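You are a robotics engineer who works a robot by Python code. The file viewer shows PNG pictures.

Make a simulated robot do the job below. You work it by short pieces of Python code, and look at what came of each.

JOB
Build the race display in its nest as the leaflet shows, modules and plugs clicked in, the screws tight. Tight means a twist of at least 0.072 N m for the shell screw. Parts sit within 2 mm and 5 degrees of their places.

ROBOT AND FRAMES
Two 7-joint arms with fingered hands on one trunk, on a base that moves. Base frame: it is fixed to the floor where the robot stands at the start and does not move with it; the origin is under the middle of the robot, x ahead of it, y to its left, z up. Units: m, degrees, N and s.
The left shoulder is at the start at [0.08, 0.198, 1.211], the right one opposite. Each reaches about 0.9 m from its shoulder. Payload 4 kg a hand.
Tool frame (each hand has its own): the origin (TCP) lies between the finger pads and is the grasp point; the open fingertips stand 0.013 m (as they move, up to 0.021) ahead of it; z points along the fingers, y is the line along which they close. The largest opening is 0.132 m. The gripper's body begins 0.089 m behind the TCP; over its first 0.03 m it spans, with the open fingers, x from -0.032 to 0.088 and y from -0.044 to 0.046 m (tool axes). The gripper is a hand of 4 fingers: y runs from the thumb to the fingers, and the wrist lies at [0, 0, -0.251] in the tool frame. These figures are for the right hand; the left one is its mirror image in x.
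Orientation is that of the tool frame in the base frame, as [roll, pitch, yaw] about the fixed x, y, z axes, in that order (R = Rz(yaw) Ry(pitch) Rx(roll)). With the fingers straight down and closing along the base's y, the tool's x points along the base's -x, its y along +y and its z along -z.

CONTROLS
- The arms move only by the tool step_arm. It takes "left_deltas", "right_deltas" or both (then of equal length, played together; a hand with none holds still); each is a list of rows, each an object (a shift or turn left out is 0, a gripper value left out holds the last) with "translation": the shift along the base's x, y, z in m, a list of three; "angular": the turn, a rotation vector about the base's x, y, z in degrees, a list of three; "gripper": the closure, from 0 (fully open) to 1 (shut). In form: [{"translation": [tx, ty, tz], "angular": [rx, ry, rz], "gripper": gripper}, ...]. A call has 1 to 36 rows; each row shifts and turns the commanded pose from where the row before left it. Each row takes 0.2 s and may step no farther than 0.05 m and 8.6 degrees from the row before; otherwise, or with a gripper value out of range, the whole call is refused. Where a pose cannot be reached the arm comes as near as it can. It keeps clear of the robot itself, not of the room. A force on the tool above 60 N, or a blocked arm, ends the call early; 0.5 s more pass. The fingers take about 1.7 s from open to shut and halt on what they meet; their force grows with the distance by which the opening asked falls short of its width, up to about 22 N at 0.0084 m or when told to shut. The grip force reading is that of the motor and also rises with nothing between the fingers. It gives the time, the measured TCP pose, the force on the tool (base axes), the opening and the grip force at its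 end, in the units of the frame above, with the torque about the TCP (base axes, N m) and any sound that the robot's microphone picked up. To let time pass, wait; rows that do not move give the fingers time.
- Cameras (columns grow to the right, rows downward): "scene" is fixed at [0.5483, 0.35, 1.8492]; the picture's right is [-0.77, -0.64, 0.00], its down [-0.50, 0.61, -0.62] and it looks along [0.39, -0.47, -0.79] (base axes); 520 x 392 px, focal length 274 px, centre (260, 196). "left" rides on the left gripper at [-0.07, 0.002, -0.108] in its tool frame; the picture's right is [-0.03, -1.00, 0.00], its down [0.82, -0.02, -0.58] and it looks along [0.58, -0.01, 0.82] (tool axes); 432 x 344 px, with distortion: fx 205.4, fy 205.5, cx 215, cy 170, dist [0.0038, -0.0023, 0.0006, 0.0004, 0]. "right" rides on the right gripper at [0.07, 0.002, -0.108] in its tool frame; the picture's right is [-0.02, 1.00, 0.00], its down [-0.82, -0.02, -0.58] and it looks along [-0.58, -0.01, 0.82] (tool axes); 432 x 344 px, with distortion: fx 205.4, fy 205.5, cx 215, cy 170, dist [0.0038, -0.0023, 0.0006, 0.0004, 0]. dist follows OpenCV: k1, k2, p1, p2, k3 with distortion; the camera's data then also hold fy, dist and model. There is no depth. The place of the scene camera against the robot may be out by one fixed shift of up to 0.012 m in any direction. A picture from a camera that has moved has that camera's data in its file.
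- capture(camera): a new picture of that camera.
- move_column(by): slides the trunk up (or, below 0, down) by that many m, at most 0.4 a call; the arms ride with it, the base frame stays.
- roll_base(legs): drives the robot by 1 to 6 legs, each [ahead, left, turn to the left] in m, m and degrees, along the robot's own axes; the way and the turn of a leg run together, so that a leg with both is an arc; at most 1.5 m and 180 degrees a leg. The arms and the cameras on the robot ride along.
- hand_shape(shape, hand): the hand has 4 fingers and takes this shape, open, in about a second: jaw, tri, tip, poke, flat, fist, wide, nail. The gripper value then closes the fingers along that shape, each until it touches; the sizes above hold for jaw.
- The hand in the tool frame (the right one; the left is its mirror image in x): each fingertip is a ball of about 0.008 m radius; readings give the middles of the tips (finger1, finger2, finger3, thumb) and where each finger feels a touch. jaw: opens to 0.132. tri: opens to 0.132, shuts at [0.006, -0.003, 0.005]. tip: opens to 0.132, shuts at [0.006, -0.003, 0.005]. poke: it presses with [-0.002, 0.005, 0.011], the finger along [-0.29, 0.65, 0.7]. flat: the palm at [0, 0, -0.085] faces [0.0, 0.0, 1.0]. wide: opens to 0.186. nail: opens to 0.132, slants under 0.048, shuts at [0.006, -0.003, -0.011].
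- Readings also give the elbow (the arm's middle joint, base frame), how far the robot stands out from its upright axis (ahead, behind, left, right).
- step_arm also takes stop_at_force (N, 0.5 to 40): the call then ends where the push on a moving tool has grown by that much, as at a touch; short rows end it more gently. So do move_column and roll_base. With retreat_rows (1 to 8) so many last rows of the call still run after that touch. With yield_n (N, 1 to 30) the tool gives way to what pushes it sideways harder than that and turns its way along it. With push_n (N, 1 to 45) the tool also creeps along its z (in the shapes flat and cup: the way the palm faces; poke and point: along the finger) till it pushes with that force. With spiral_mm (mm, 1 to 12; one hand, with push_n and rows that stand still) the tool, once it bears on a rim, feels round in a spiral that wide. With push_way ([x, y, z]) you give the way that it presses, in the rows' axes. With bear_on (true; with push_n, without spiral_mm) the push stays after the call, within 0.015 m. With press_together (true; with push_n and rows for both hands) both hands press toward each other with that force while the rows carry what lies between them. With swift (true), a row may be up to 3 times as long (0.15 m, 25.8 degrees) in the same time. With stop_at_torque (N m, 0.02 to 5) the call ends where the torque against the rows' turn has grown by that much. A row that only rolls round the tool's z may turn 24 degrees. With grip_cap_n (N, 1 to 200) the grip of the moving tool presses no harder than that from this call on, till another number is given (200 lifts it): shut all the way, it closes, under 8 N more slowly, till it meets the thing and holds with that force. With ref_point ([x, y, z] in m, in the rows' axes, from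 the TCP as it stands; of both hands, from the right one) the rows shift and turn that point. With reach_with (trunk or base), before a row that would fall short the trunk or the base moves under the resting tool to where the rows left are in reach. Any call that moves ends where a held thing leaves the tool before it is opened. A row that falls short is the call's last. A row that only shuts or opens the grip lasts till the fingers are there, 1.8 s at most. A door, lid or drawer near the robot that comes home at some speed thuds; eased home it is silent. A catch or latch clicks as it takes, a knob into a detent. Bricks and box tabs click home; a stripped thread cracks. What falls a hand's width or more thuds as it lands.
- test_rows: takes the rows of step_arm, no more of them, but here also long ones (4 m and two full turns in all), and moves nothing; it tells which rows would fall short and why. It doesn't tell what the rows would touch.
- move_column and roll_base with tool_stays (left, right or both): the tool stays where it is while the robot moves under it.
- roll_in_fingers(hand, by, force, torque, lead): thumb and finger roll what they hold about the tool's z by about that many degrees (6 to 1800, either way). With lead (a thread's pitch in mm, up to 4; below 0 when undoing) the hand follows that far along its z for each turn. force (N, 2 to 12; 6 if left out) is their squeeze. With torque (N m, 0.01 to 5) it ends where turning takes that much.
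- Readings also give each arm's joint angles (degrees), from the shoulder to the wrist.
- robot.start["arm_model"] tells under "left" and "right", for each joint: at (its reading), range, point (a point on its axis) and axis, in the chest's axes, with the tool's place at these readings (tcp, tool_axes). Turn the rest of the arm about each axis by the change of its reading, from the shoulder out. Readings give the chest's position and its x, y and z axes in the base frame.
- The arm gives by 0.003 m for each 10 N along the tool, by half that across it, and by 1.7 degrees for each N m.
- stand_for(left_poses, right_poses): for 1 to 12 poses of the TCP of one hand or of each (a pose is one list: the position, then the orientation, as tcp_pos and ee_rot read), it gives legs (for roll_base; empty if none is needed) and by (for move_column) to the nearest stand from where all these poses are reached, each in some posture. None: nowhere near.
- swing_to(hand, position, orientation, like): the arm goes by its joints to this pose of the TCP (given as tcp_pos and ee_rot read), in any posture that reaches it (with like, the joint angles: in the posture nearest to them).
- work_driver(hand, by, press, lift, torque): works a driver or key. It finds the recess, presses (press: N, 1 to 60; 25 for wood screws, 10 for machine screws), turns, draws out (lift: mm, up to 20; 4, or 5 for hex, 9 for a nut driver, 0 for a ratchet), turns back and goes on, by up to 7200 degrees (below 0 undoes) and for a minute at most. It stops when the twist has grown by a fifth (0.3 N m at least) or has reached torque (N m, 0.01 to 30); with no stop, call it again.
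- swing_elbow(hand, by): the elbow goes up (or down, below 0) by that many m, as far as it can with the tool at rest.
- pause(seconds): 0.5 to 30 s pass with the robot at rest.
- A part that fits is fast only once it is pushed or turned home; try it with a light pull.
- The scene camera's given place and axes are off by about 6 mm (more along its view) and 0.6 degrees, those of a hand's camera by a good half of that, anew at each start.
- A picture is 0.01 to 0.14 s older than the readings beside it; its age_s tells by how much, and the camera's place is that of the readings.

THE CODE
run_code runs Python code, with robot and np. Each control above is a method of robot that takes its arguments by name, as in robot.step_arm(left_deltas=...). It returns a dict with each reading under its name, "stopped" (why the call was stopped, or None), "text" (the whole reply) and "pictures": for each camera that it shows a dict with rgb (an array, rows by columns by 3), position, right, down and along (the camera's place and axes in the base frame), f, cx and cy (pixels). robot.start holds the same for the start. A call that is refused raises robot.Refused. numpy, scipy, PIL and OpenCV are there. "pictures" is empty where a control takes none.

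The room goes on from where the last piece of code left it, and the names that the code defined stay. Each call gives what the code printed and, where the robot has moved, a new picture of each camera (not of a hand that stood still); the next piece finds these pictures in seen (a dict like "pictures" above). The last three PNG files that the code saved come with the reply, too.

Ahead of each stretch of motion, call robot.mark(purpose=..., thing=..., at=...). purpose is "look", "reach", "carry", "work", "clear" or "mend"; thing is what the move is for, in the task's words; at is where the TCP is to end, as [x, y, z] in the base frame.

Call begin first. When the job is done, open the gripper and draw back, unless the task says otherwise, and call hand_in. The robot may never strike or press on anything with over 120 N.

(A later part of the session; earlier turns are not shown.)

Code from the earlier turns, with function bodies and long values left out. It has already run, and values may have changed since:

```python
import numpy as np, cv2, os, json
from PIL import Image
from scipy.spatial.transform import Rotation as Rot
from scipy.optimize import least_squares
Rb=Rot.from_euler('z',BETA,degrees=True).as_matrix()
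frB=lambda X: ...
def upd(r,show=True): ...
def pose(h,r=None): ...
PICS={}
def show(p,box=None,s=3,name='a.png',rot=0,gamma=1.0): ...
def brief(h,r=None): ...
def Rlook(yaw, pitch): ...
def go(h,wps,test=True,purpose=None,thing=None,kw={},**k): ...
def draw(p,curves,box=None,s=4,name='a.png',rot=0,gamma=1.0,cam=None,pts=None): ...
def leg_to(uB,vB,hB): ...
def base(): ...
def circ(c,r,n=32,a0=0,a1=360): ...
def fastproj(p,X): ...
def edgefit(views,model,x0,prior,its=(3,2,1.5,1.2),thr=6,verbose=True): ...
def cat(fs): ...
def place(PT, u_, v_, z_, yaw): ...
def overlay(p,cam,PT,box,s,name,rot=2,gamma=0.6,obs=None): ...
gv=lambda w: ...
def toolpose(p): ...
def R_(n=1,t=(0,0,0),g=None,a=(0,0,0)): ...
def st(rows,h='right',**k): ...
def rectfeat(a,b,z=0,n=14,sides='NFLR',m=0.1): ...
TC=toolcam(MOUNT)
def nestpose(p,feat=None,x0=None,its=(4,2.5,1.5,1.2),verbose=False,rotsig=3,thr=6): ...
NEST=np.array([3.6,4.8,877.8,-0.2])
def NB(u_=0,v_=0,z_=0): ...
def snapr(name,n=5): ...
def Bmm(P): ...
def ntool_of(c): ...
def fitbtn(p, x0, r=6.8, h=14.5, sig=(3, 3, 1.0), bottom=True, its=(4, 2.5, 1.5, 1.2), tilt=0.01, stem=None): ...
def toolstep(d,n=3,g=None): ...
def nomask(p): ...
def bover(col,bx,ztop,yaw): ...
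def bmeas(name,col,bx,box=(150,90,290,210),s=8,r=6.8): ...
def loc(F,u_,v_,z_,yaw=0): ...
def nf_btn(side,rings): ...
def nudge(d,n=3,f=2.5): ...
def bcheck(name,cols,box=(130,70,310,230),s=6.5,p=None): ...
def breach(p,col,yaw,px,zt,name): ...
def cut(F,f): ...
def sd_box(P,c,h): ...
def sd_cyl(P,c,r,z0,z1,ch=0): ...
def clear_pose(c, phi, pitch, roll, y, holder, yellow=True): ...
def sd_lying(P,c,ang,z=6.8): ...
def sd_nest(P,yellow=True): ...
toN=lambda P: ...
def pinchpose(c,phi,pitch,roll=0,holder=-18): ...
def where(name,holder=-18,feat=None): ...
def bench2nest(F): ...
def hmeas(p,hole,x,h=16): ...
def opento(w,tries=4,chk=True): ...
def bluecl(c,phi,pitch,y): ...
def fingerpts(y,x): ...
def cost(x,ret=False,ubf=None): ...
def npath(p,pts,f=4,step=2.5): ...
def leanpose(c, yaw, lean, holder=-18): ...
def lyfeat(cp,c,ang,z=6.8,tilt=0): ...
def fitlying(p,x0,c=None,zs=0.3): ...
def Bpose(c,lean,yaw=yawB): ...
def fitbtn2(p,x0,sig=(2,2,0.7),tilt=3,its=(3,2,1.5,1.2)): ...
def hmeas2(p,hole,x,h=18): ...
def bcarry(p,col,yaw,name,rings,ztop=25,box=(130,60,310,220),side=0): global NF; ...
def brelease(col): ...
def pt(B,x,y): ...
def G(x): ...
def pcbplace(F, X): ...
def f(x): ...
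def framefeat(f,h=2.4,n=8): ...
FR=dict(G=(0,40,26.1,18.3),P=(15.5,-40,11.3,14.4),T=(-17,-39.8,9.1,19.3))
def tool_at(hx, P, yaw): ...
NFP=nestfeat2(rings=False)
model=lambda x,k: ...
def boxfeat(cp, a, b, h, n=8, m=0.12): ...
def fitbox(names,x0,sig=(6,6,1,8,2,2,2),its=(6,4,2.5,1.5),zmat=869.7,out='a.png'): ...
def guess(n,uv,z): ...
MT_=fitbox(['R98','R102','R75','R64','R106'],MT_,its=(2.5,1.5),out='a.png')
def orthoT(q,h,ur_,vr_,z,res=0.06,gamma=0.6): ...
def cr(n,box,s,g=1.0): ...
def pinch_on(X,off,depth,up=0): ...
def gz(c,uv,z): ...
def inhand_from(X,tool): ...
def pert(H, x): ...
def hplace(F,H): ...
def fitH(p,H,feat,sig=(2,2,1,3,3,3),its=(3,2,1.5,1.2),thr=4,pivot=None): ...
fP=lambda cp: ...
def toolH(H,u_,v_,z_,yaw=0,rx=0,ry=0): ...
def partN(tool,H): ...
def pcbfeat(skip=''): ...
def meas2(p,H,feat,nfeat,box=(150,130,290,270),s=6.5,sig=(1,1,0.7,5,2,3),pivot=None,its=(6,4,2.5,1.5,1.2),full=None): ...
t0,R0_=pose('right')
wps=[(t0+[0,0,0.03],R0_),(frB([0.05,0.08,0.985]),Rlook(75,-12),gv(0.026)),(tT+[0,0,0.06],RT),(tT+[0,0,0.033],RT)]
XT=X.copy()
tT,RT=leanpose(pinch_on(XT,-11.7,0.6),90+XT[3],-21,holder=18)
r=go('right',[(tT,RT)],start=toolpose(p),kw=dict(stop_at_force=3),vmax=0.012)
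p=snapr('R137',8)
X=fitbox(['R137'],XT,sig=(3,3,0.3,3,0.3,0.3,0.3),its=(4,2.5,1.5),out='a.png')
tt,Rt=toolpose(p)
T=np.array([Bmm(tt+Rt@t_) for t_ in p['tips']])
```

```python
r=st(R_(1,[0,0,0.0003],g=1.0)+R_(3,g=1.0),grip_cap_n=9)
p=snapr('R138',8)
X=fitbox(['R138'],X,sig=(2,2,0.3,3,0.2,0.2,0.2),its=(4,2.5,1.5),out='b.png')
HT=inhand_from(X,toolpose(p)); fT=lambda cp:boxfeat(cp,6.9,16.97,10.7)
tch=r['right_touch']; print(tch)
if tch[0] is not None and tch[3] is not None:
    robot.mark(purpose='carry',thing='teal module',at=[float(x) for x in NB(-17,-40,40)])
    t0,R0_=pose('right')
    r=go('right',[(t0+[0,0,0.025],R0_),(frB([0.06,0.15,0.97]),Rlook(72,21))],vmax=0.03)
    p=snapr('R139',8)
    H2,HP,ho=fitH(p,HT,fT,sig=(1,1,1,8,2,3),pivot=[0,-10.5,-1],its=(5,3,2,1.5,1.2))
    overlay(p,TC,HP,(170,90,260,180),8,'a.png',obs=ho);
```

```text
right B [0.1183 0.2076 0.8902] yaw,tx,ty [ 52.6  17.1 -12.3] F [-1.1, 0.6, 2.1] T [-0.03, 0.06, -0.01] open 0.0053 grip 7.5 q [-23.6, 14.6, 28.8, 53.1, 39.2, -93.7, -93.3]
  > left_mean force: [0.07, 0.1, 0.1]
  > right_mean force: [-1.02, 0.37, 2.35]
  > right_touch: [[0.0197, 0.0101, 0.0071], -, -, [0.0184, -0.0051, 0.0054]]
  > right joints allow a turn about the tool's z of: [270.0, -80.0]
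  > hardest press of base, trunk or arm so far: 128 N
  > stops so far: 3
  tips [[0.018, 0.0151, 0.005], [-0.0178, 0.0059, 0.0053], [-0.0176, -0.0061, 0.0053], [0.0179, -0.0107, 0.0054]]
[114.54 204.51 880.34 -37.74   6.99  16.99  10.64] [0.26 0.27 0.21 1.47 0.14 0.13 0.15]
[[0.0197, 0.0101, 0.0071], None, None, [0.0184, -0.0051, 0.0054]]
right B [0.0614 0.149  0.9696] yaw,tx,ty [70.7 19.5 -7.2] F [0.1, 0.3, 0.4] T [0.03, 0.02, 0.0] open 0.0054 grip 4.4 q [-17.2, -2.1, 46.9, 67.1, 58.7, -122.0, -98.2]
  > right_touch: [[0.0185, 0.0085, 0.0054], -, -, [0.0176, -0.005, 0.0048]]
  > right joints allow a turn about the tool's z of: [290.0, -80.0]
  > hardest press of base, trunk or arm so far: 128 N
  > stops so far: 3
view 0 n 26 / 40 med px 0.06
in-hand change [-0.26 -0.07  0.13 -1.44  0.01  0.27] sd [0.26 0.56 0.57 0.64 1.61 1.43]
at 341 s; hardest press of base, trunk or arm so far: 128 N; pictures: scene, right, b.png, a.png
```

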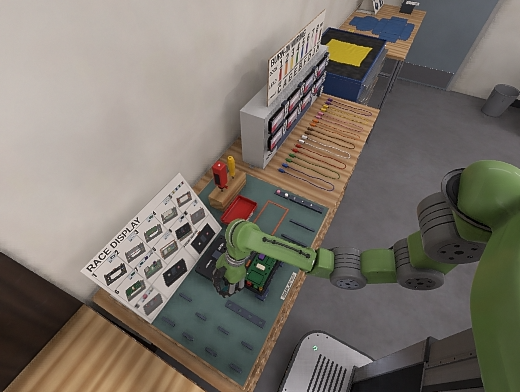

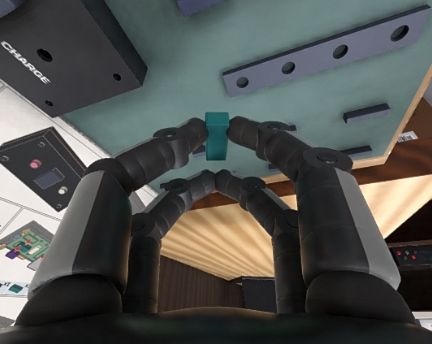

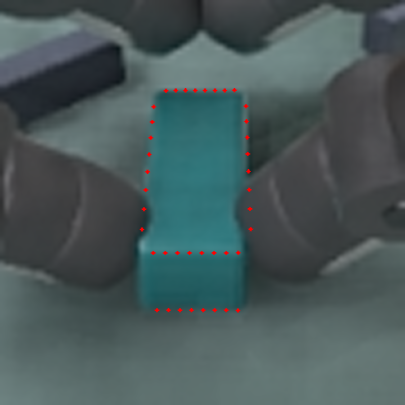

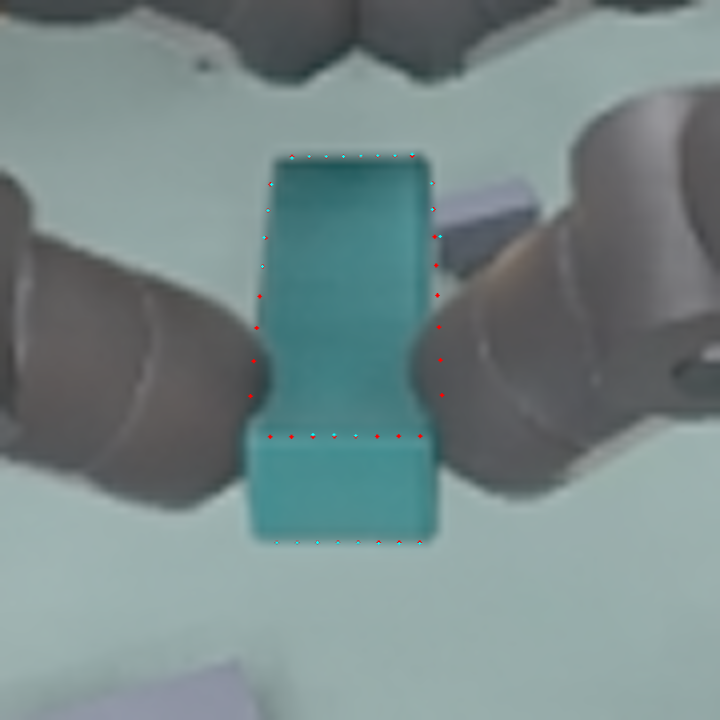

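```python
HT2=H2
lg=leg_to(-0.468,0.01,0); print(lg)
r=upd(robot.roll_base(legs=[lg])); base(); brief('right')
t1,R1_=toolH(HT2,-14,-35,65); t2,R2_=toolH(HT2,-17,-39.8,42)
r=go('right',[(t1,R1_),(t2,R2_)],vmax=0.025)
p=snapr('R140',8)
def pcbfeat2(skip='',mods=''):
    F=[pcbfeat(skip)]
    if 'P' in mods: F.append(loc(rectfeat(9.1,11.9,0,8),15.7,-40,28.6))
    if 'T' in mods: F.append(loc(rectfeat(6.9,17,0,8),-17,-39.8,28.7))
    F+=[circ([s*36.5,t*70.5,32.7],5.5,16) for s in(1,-1) for t in(1,-1)]
    return cat(F)
show(p,(60,20,380,280),3.5,'b.png',rot=2,gamma=0.7)
```

```text
[-0.00010547662040753094, -0.12270380248787707, -0.20000000000000107]
base B [-0.467   0.0051] head -0.3 R shoulder [-0.3887 -0.1899  1.387 ]
right B [0.0614 0.0208 0.9705] yaw,tx,ty [70.2 19.6 -7.4] F [-0.5, 0.7, 0.2] T [0.04, 0.05, 0.0] open 0.0043 grip 4.3 q [-17.1, -2.0, 46.8, 66.9, 58.8, -122.0, -98.1]
right B [-0.0121 -0.0284  0.9284] yaw,tx,ty [92.1 22.5  1.4] F [-0.2, -0.2, -0.4] T [0.01, -0.03, 0.02] open 0.0053 grip 4.0 q [-9.7, -14.1, 47.5, 74.3, 70.5, -130.6, -118.6]
  > right_touch: [[0.0186, 0.01, 0.0047], -, -, [0.0187, -0.0046, 0.0054]]
  > right joints allow a turn about the tool's z of: [310.0, -60.0]
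  > hardest press of base, trunk or arm so far: 128 N
  > stops so far: 3
at 345 s; hardest press of base, trunk or arm so far: 128 N; pictures: scene, right, left, b.png
```

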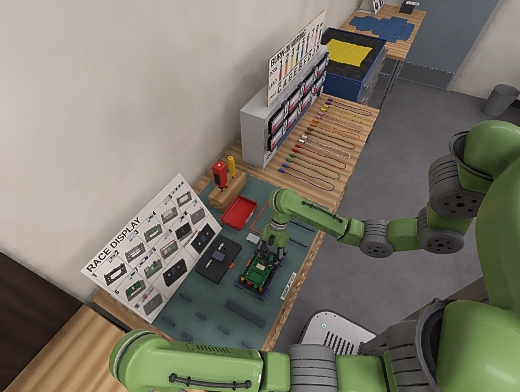

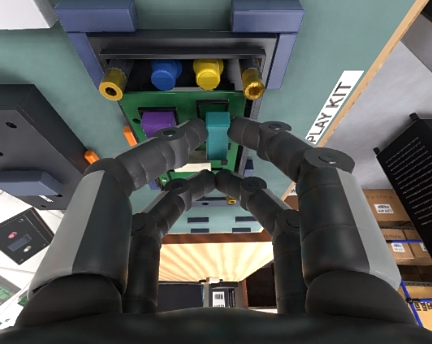

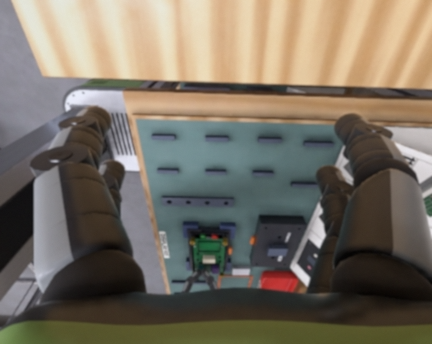

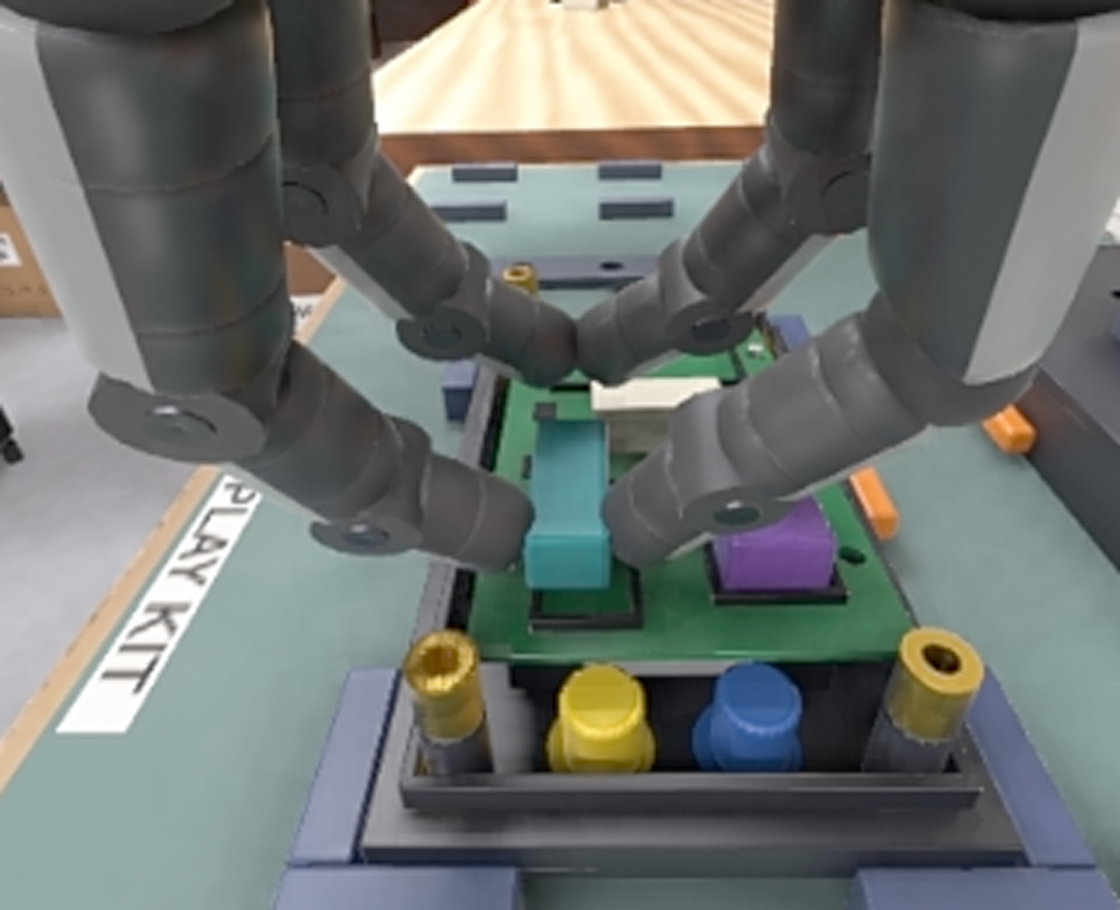

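```python
H2=meas2(p,HT2,fT,pcbfeat2('P','P'),box=(90,50,280,180),s=6,pivot=[0,-10.5,-1],sig=(1,1,1,8,2,3),its=(6,4,2.5,1.5,1.2))
print('by readings',partN(toolpose(p),H2))
show(p,(110,85,250,155),9,'b.png',rot=2,gamma=0.6)
```

```text
view 0 n 25 / 40 med px 0.12
in-hand change [-0.24  0.13 -0.38  0.33  0.29  0.14] sd [0.32 0.59 0.58 0.73 1.66 1.65]
view 0 n 55 / 256 med px 0.34
cam corr [ 0.2   0.78 -0.06] [-1.44  0.04  1.85] [0.38 0.3  0.35 2.62 2.53 1.97]
part in nest [-17.54 -37.24  39.99   0.38   0.23   0.65]
by readings [-17.54 -37.9   40.2    0.28   0.32   0.65]
at 345 s; hardest press of base, trunk or arm so far: 128 N; pictures: a.png, b.png
```

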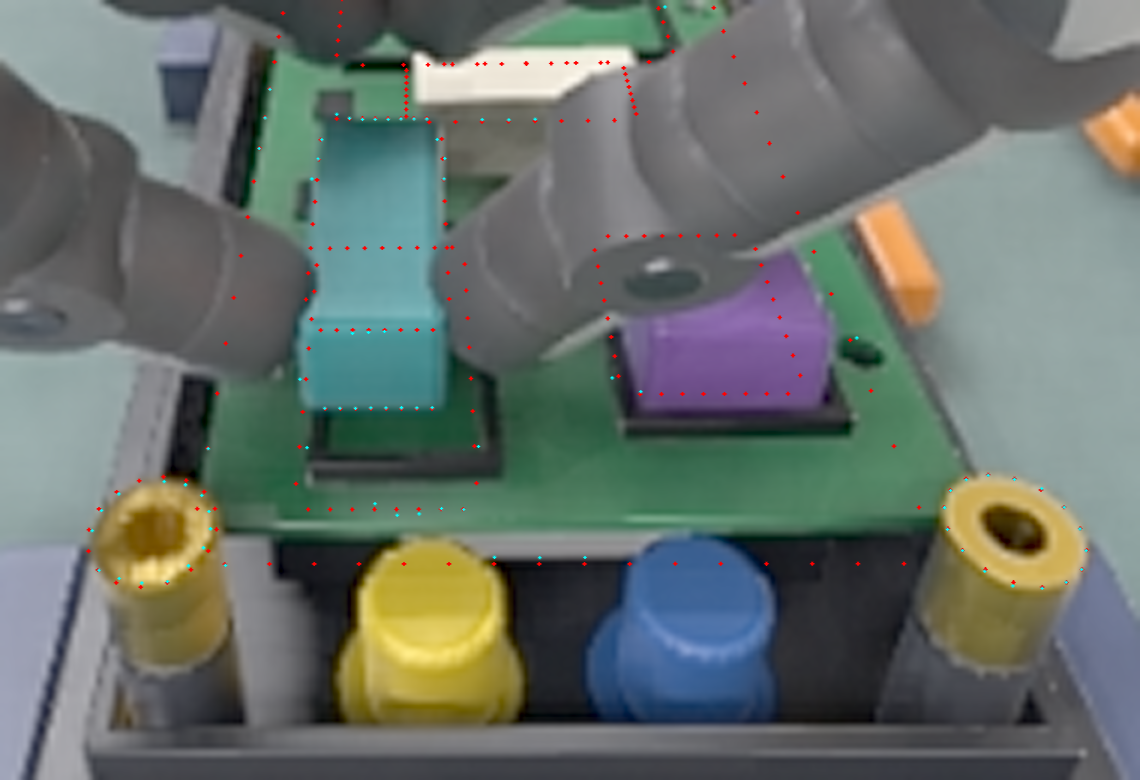

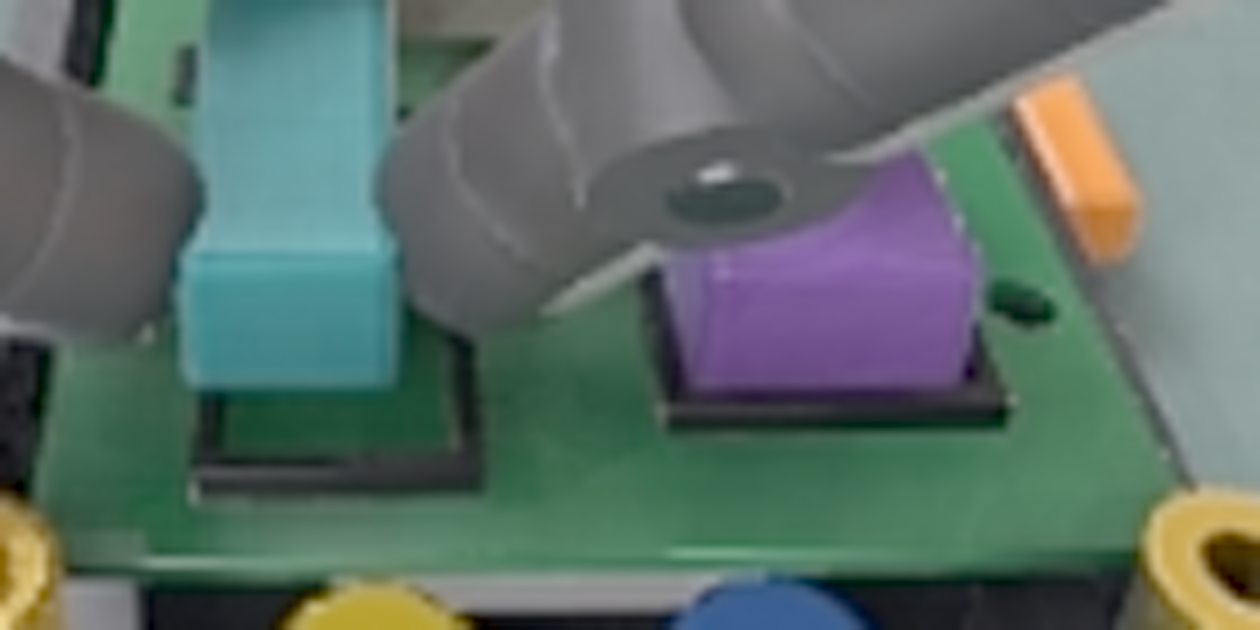

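```python
p=PICS['R140']
PO=cat([circ([s*36.5,-70.5,32.7],5.5,24) for s in(1,-1)]+[circ([-36.5,70.5,32.7],5.5,12)])
print(NFP[0].min(0),NFP[0].max(0))
c,x,sd,o,PT=nestpose(p,NFP,its=(4,2.5,1.5,1.2),verbose=True,thr=4); print('cam corr',(Rb.T@x[:3]).round(2),(Rb.T@x[3:]).round(2),sd.round(2))
p['ncam']=c; p['ntool']=ntool_of(c)
overlay(p,c,PT,(40,0,320,215),4,'a.png',obs=o)
show(p,(105,80,255,215),7,'b.png',rot=2,gamma=0.6)
print(partN(p['ntool'],HT2))
```

```text
[-60.6974 -94.5995   4.7251] [60.6974 94.5995 32.7525]
view 0 n 69 / 192 med px 0.31
cam corr [-0.34  0.48  0.76] [ 0.49  0.99 -2.83] [0.34 0.31 0.24 2.85 2.08 2.02]
[-17.44 -37.51  41.38  -0.03   0.01   0.42]
at 345 s; hardest press of base, trunk or arm so far: 128 N; pictures: a.png, b.png
```

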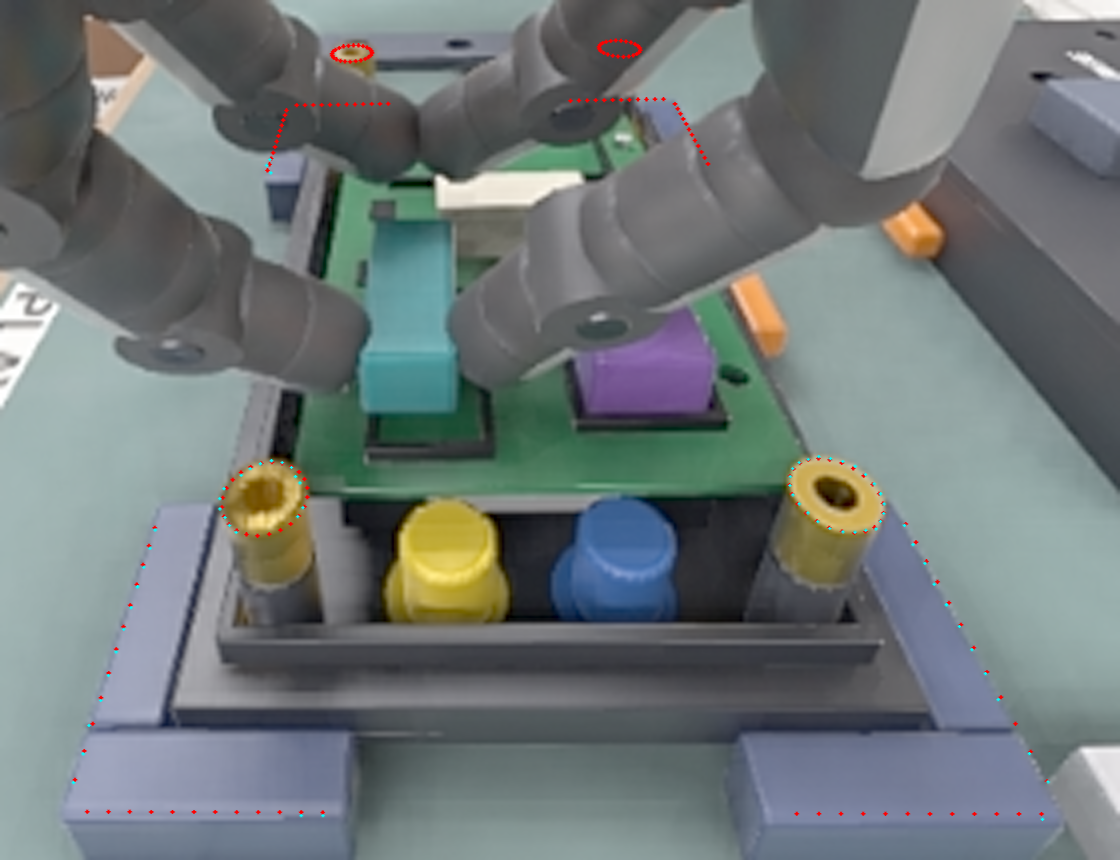

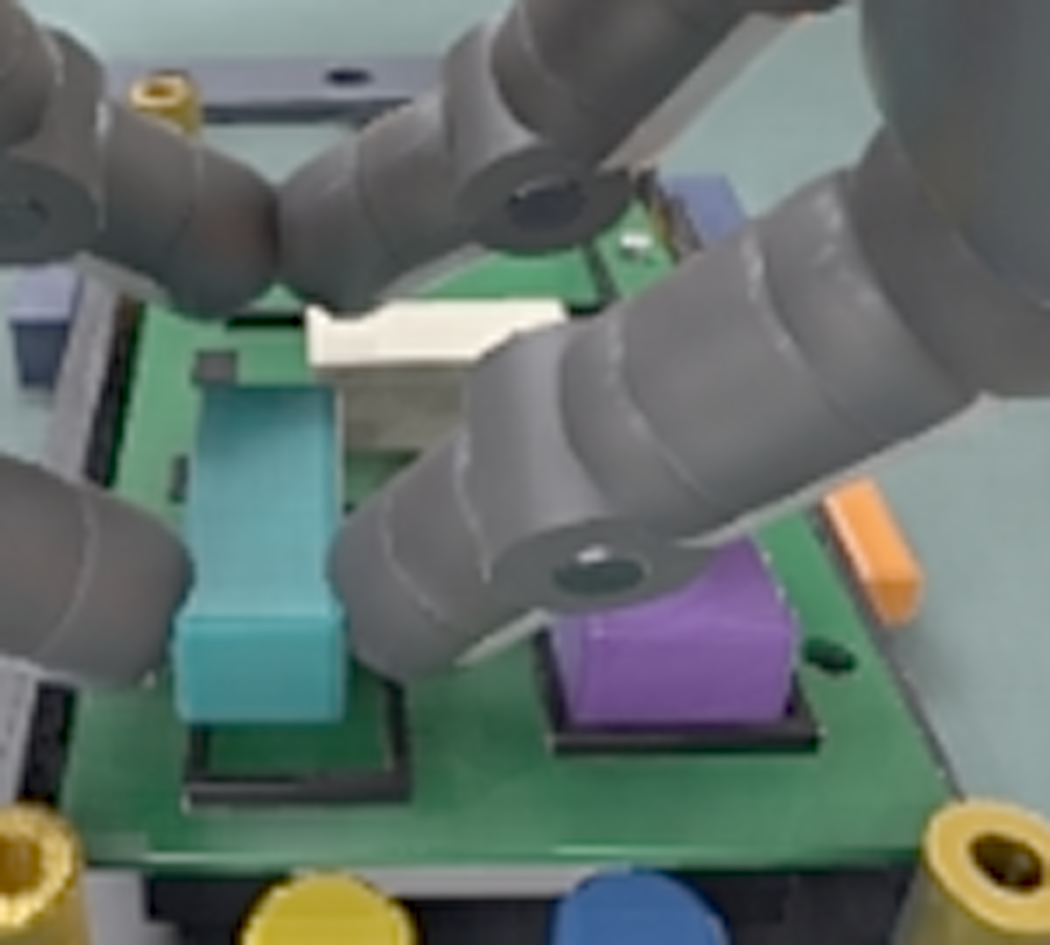

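```python
def unpx(X,Y,box,s): return np.array([box[2]-(X+0.5)/s-0.5,box[3]-(Y+0.5)/s-0.5])
box=(105,80,255,215)
PTS=[((187,808),(-26.1,-59.1,0)),((410,800),(-7.9,-59.1,0)),((553,755),(4.4,-54.4,0)),((820,750),(27,-54.4,0)),((830,657),(32,-42,0)),((309,364),(-15,-6.9,11.9)),((308,308),(-15,6.9,11.9)),((561,300),(15,6.9,11.9)),((635,255),(32,42,0)),((795,625),(24.8,-51.9,10.6))]
uv=np.array([unpx(*a,box,7) for a,b in PTS]); Q=np.array([b for a,b in PTS],float)
def pcb2n(Q,x): return Rot.from_euler('xyz',[x[4],x[5],x[3]],degrees=True).apply(Q)+x[:3]
def n2b(Q): return place((np.atleast_2d(Q),np.zeros((1,3))),*NEST)[0]
f=lambda x:np.r_[(fastproj(c,n2b(pcb2n(Q,x)))-uv).ravel()/0.5,(x-[0,0,18,0,0,0])/[5,5,5,5,5,5]]
s_=least_squares(f,np.array([0,0,20,0,0,0.])); x=s_.x; print(x.round(2),np.sqrt(np.diag(np.linalg.inv(s_.jac.T@s_.jac))).round(2),(f(x)[:20]*0.5).round(1))
HO=np.array([[32,-42,0],[-32,-42,0],[32,42,0],[-32,42,0.]]); print(pcb2n(HO,x).round(1))
def pcbloc():
    F=[rectfeat(36.2,63.5,0,16,'FLN',m=0.05),rectfeat(36.2,63.5,-1.6,16,'R',m=0.05),loc(rectfeat(15,6.9,0,8,'FLRN',m=0.1),0,0,11.9)]
    for k in 'PT': f=FR[k]; F+=[loc(rectfeat(f[2],f[3],0,8,'FN',m=0.08),f[0]+(0.2 if k=='P' else 0),f[1],2.4),loc(rectfeat(f[2],f[3],0,8,'R',m=0.08),f[0],f[1],0)]
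    F+=[loc(rectfeat(9.1,11.9,0,8,'FR'),15.7,-40,10.6),circ([32,-42,0],2.4,10)]
    return cat(F)
FL=pcbloc()
def pmodel(x,F=None):
    F=F or FL; Rm=Rot.from_euler('xyz',[x[4],x[5],x[3]],degrees=True); return place((Rm.apply(F[0])+x[:3],Rm.apply(F[1])),*NEST)
m=p['mask'].copy().astype(np.uint8); HP=hplace(fT((TC['position']-HT2[0])@HT2[1]*1000),HT2); hull=cv2.convexHull(np.round(fastproj(TC,HP[0])).astype(np.int32)); mm=np.zeros_like(m); cv2.fillPoly(mm,[hull],1)
q=dict(p,mask=(m|cv2.dilate(mm,np.ones((5,5),np.uint8)))>0); x0=x.copy()
x,sd,obs=edgefit([(q,lambda x:c)],lambda x,k:pmodel(x),x0,lambda x:(x-x0)/np.array([1,1,1,1,1.5,1.5]),its=(2,1.5,1.2),thr=4); print(x.round(2),sd.round(2)); print(pcb2n(HO,x).round(1))
overlay(p,c,pmodel(x),(100,60,260,200),7,'a.png',obs=obs[0]); XB=x
```

```text
[ 1.48 -0.73 21.63  0.43 -4.96 -1.04] [0.21 0.46 0.38 0.21 0.31 0.42] [-0.1  0.1  0.2 -0.2  0.4 -0.1  0.2  0.2  0.   1.2 -0.1 -0.1 -0.   0.1 -0.   0.2  0.  -0.4 -0.6 -0.9]
[[ 33.7 -42.3  25.8]
 [-30.3 -42.8  24.7]
 [ 33.2  41.4  18.6]
 [-30.8  40.9  17.4]]
view 0 n 72 / 170 med px 0.26
[ 0.96 -1.35 22.25  0.74 -4.55  0.15] [0.16 0.36 0.29 0.22 0.31 0.34]
[[ 33.5 -42.8  25.5]
 [-30.5 -43.6  25.7]
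 [ 32.4  40.9  18.8]
 [-31.6  40.1  19. ]]
at 345 s; hardest press of base, trunk or arm so far: 128 N; pictures: a.png
```

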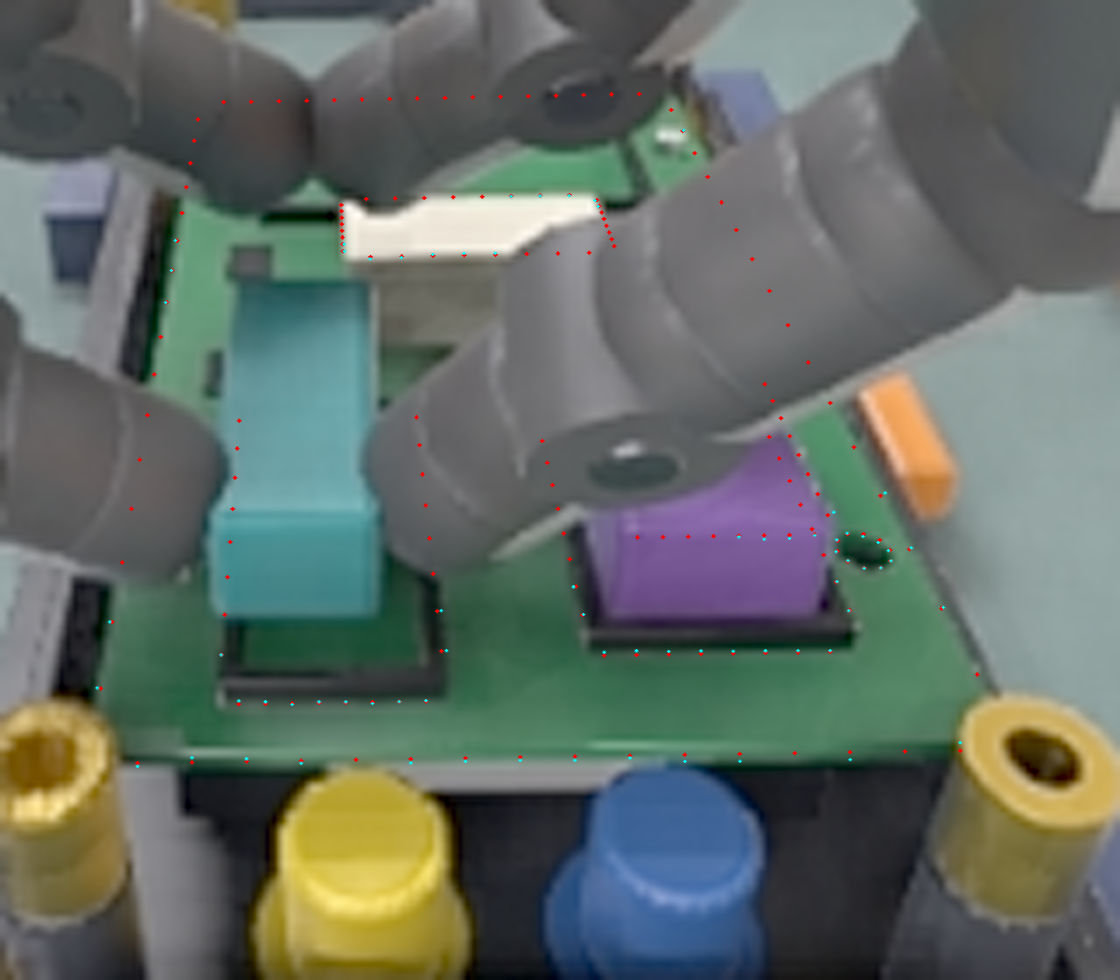

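```python
print(pcb2n(np.array([[-17,-57,2.4],[-17,-23,2.4],[-17,-57,0]]),XB).round(2))
robot.mark(purpose='mend',thing='circuit board',at=[float(x) for x in pose('right')[0]+Rb@np.array([0,-0.002,-0.004])])
r=nudge([1.6,-1.5,-0.3])
def measB(name,H,XB):
    p=snapr(name,8)
    H2,HP,ho=fitH(p,H,fT,sig=(1,1,1,8,2,3),pivot=[0,-10.5,-1])
    c,x,sd,o,PT=nestpose(p,NFP,its=(4,2.5,1.5,1.2),verbose=False,thr=4); p['ncam']=c; p['ntool']=ntool_of(c); print('cam corr',(Rb.T@x[:3]).round(2),(Rb.T@x[3:]).round(2))
    m=p['mask'].copy().astype(np.uint8); hull=cv2.convexHull(np.round(fastproj(TC,HP[0])).astype(np.int32)); mm=np.zeros_like(m); cv2.fillPoly(mm,[hull],1)
    q=dict(p,mask=(m|cv2.dilate(mm,np.ones((5,5),np.uint8)))>0); x0=np.array(XB,float)
    x,sd,obs=edgefit([(q,lambda x:c)],lambda x,k:pmodel(x),x0,lambda x:(x-x0)/np.array([1,1,1,1,1.5,1.5]),its=(3,2,1.5,1.2),thr=4); print('pcb',x.round(2),'holes',pcb2n(HO,x).round(1).tolist())
    e=partN(p['ntool'],H2); print('module',e)
    Rm=Rot.from_euler('xyz',[x[4],x[5],x[3]],degrees=True); Rp=Rot.from_euler('xyz',[e[4],e[5],e[3]],degrees=True)
    for nm,pt_ in (('near bottom',[0,-17,-10.7]),('far bottom',[0,17,-10.7])): print(nm,'in pcb',Rm.inv().apply(Rp.apply(pt_)+e[:3]-x[:3]).round(2))
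    bx=(100,50,260,190); a=overlay(p,c,pmodel(x),bx,7,None); b=overlay(p,TC,HP,bx,7,None)
    Image.fromarray(np.where(np.abs(b.astype(int)-draw(p,[],bx,7,None,2,0.6)).sum(2,keepdims=True)>0,b,a)).save('a.png')
    return p,H2,x
p,H2,XB2=measB('R141',HT2,XB)
```

```text
[[-15.29 -58.2   29.22]
 [-15.74 -24.31  26.52]
 [-15.29 -58.39  26.83]]
right B [-0.0114 -0.0292  0.9299] yaw,tx,ty [92.2 22.4  1.4] F [0.3, -0.5, -0.1] T [-0.01, -0.01, -0.01] open 0.0053 grip 4.0 q [-9.4, -13.9, 47.4, 74.1, 70.5, -130.7, -118.9]
  > right_touch: [[0.019, 0.0087, 0.0047], -, -, [0.018, -0.0049, 0.0052]]
  > right joints allow a turn about the tool's z of: [310.0, -60.0]
  > hardest press of base, trunk or arm so far: 128 N
  > stops so far: 3
  tips [[0.0173, 0.0151, 0.0056], [-0.0187, 0.0062, 0.0044], [-0.0172, -0.006, 0.0031], [0.018, -0.0105, 0.0055]]
view 0 n 25 / 40 med px 0.11
in-hand change [-0.23  0.15 -0.42  0.26  0.05  0.16] sd [0.32 0.59 0.58 0.72 1.63 1.65]
cam corr [-0.38 -0.68  0.09] [ 1.09 -0.35 -0.47]
view 0 n 72 / 170 med px 0.22
pcb [ 0.76 -1.43 22.77  0.88 -4.96  0.26] holes [[33.4, -42.8, 26.3], [-30.6, -43.8, 26.5], [32.1, 40.9, 19.0], [-31.9, 39.9, 19.3]]
module [-16.72 -38.96  40.93   0.29   0.21   0.4 ]
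near bottom in pcb [-18.34 -54.65   2.6 ]
far bottom in pcb [-17.99 -20.79   5.66]
at 346 s; hardest press of base, trunk or arm so far: 128 N; pictures: scene, a.png
```

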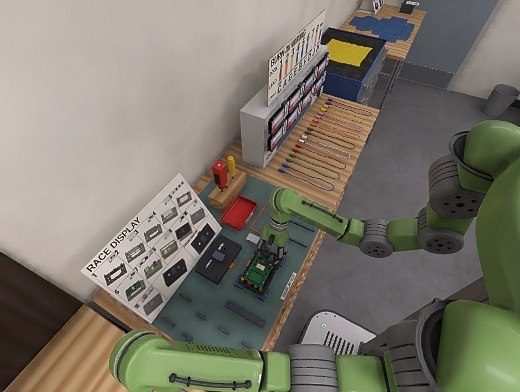

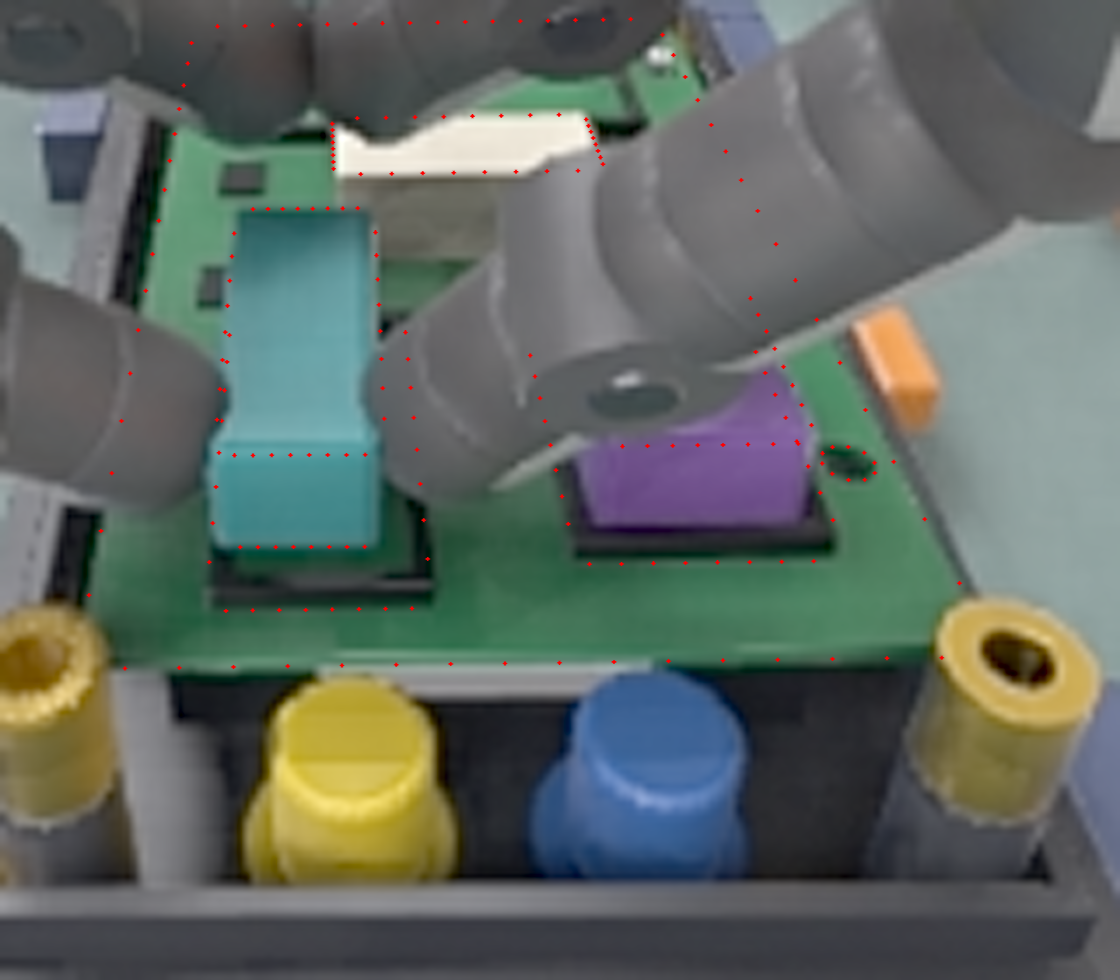

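```python
r=st(R_(1,[0.0010,0.0001,0])+R_(1,[0.0005,0.0001,0]),stop_at_force=2)
p,H2,XB2=measB('R142',HT2,XB)
```

```text
right B [-0.01   -0.0298  0.9285] yaw,tx,ty [92.2 22.4  1.4] F [0.4, 0.7, -0.3] T [-0.01, -0.01, 0.01] open 0.0053 grip 4.3 q [-9.4, -13.5, 47.2, 73.8, 70.4, -130.6, -119.0]
  > right_touch: [[0.018, 0.0089, 0.0053], -, -, [0.0183, -0.0041, 0.0046]]
  > right joints allow a turn about the tool's z of: [310.0, -60.0]
  > hardest press of base, trunk or arm so far: 128 N
  > stops so far: 3
  tips [[0.0173, 0.0151, 0.0056], [-0.0187, 0.0062, 0.0044], [-0.0172, -0.006, 0.0031], [0.018, -0.0105, 0.0055]]
view 0 n 26 / 40 med px 0.11
in-hand change [-0.35  0.11 -0.36  0.28  0.04 -0.09] sd [0.29 0.59 0.58 0.73 1.62 1.6 ]
cam corr [-0.59 -0.49  0.49] [3.49 0.4  0.18]
view 0 n 70 / 170 med px 0.23
pcb [ 0.68 -1.7  22.66  0.99 -4.78  0.29] holes [[33.4, -43.0, 26.0], [-30.6, -44.1, 26.3], [31.9, 40.7, 19.0], [-32.0, 39.6, 19.3]]
module [-15.17 -39.52  40.6    0.06   0.35   0.4 ]
near bottom in pcb [-16.89 -54.88   2.49]
far bottom in pcb [-16.34 -21.02   5.53]
at 347 s; hardest press of base, trunk or arm so far: 128 N; pictures: scene, a.png
```

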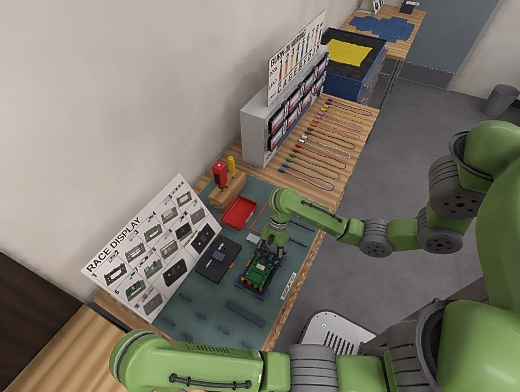

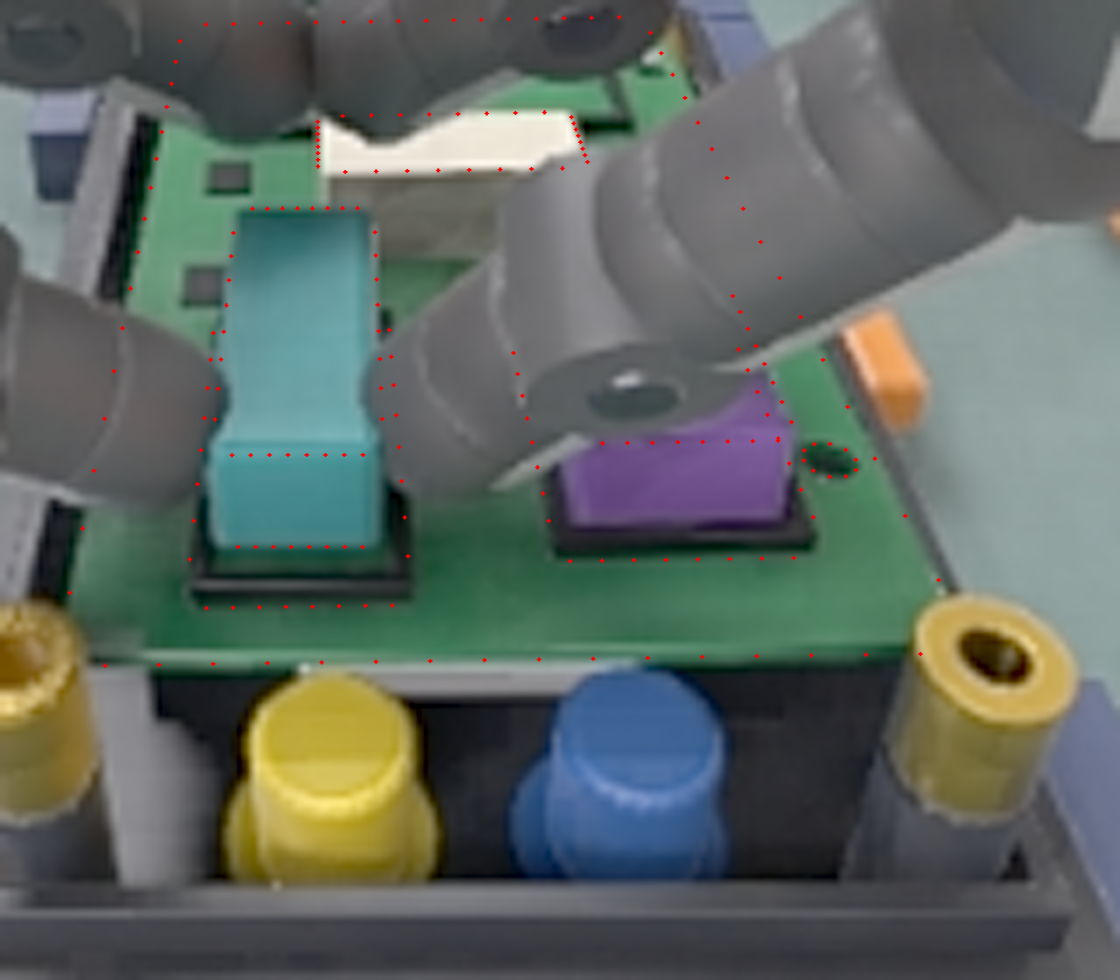

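```python
r=st(R_(3,[0,0,-0.0009]),stop_at_force=2)
p,H2,XB2=measB('R143',HT2,XB)
```

```text
right B [-0.0094 -0.0297  0.9267] yaw,tx,ty [92.2 22.5  1.5] F [-0.6, -0.2, 0.3] T [-0.01, -0.02, 0.04] open 0.0053 grip 3.6 q [-9.5, -13.3, 46.8, 73.7, 70.0, -130.1, -119.4]
  > right_touch: [[0.0187, 0.01, 0.0062], -, -, [0.0182, -0.0053, 0.0045]]
  > right joints allow a turn about the tool's z of: [310.0, -60.0]
  > hardest press of base, trunk or arm so far: 128 N
  > stops so far: 3
  tips [[0.0173, 0.0151, 0.0056], [-0.0187, 0.0062, 0.0044], [-0.0172, -0.006, 0.0031], [0.018, -0.0105, 0.0055]]
view 0 n 25 / 40 med px 0.09
in-hand change [-0.3  -0.22  0.1  -1.23  0.22  0.5 ] sd [0.36 0.63 0.63 0.83 1.63 1.67]
cam corr [ 0.48 -0.54  0.2 ] [ 1.62 -0.37  1.59]
view 0 n 63 / 170 med px 0.19
pcb [ 0.69 -1.46 22.88  0.97 -4.61 -0.16] holes [[33.4, -42.8, 26.3], [-30.6, -43.9, 26.2], [32.0, 40.9, 19.6], [-32.0, 39.9, 19.4]]
module [-14.62 -39.37  39.09   0.81  -1.2    0.6 ]
near bottom in pcb [-16.08 -55.16   1.49]
far bottom in pcb [-16.   -21.22   3.51]
at 348 s; hardest press of base, trunk or arm so far: 128 N; pictures: scene, a.png
```

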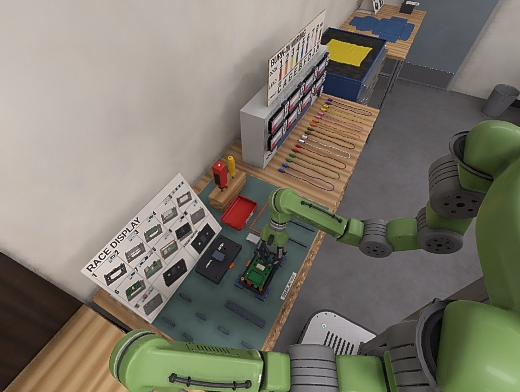

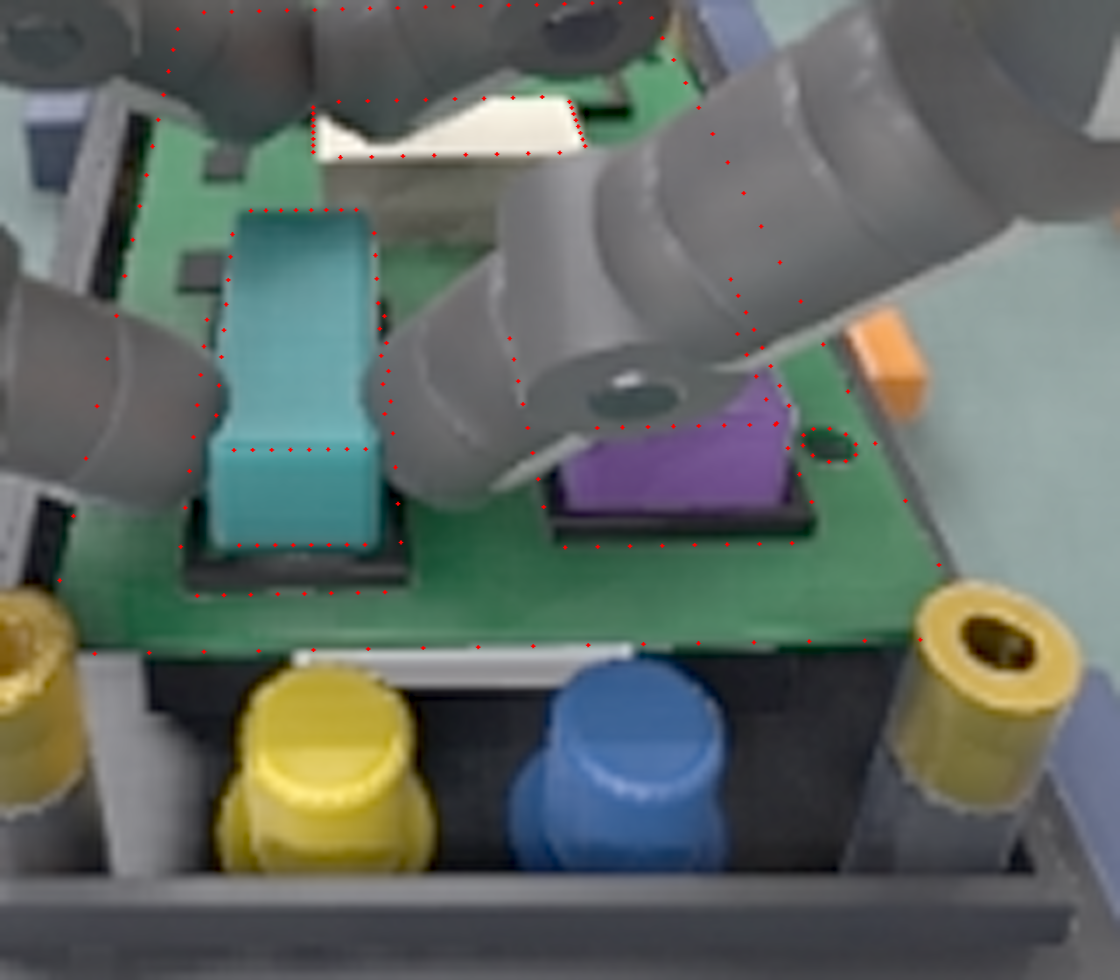

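```python
r=st(R_(2,[-0.0003,0,-0.0008])+R_(4,[-0.00065,0,-0.0001]),stop_at_force=3)
p,H2,XB2=measB('R144',HT2,XB)
```

```text
right B [-0.0125 -0.0298  0.9247] yaw,tx,ty [92.  22.5  1.2] F [-0.1, -0.2, -0.5] T [0.0, -0.04, 0.02] open 0.0053 grip 4.2 q [-9.5, -14.0, 46.7, 74.3, 69.8, -129.7, -119.7]
  > right_touch: [[0.0189, 0.0088, 0.0046], -, -, [0.0175, -0.0048, 0.0048]]
  > right joints allow a turn about the tool's z of: [310.0, -60.0]
  > hardest press of base, trunk or arm so far: 128 N
  > stops so far: 3
  tips [[0.0173, 0.0151, 0.0056], [-0.0187, 0.0062, 0.0044], [-0.0172, -0.006, 0.0031], [0.018, -0.0105, 0.0055]]
view 0 n 24 / 40 med px 0.07
in-hand change [-0.27  0.04 -0.28  0.06  0.2   0.45] sd [0.32 0.6  0.59 0.74 1.62 1.61]
cam corr [-0.26 -0.17  0.17] [-0.39  1.41 -2.95]
view 0 n 40 / 170 med px 0.32
pcb [ 0.9  -1.86 20.78 -0.28 -5.33  2.95] holes [[32.9, -43.8, 23.0], [-31.1, -43.5, 26.3], [32.9, 39.8, 15.2], [-31.0, 40.1, 18.5]]
module [-17.8  -39.06  36.23   0.39   0.04   0.59]
near bottom in pcb [-18.65 -54.4   -1.27]
far bottom in pcb [-19.05 -20.55   1.89]
at 349 s; hardest press of base, trunk or arm so far: 128 N; pictures: scene, right, a.png
```

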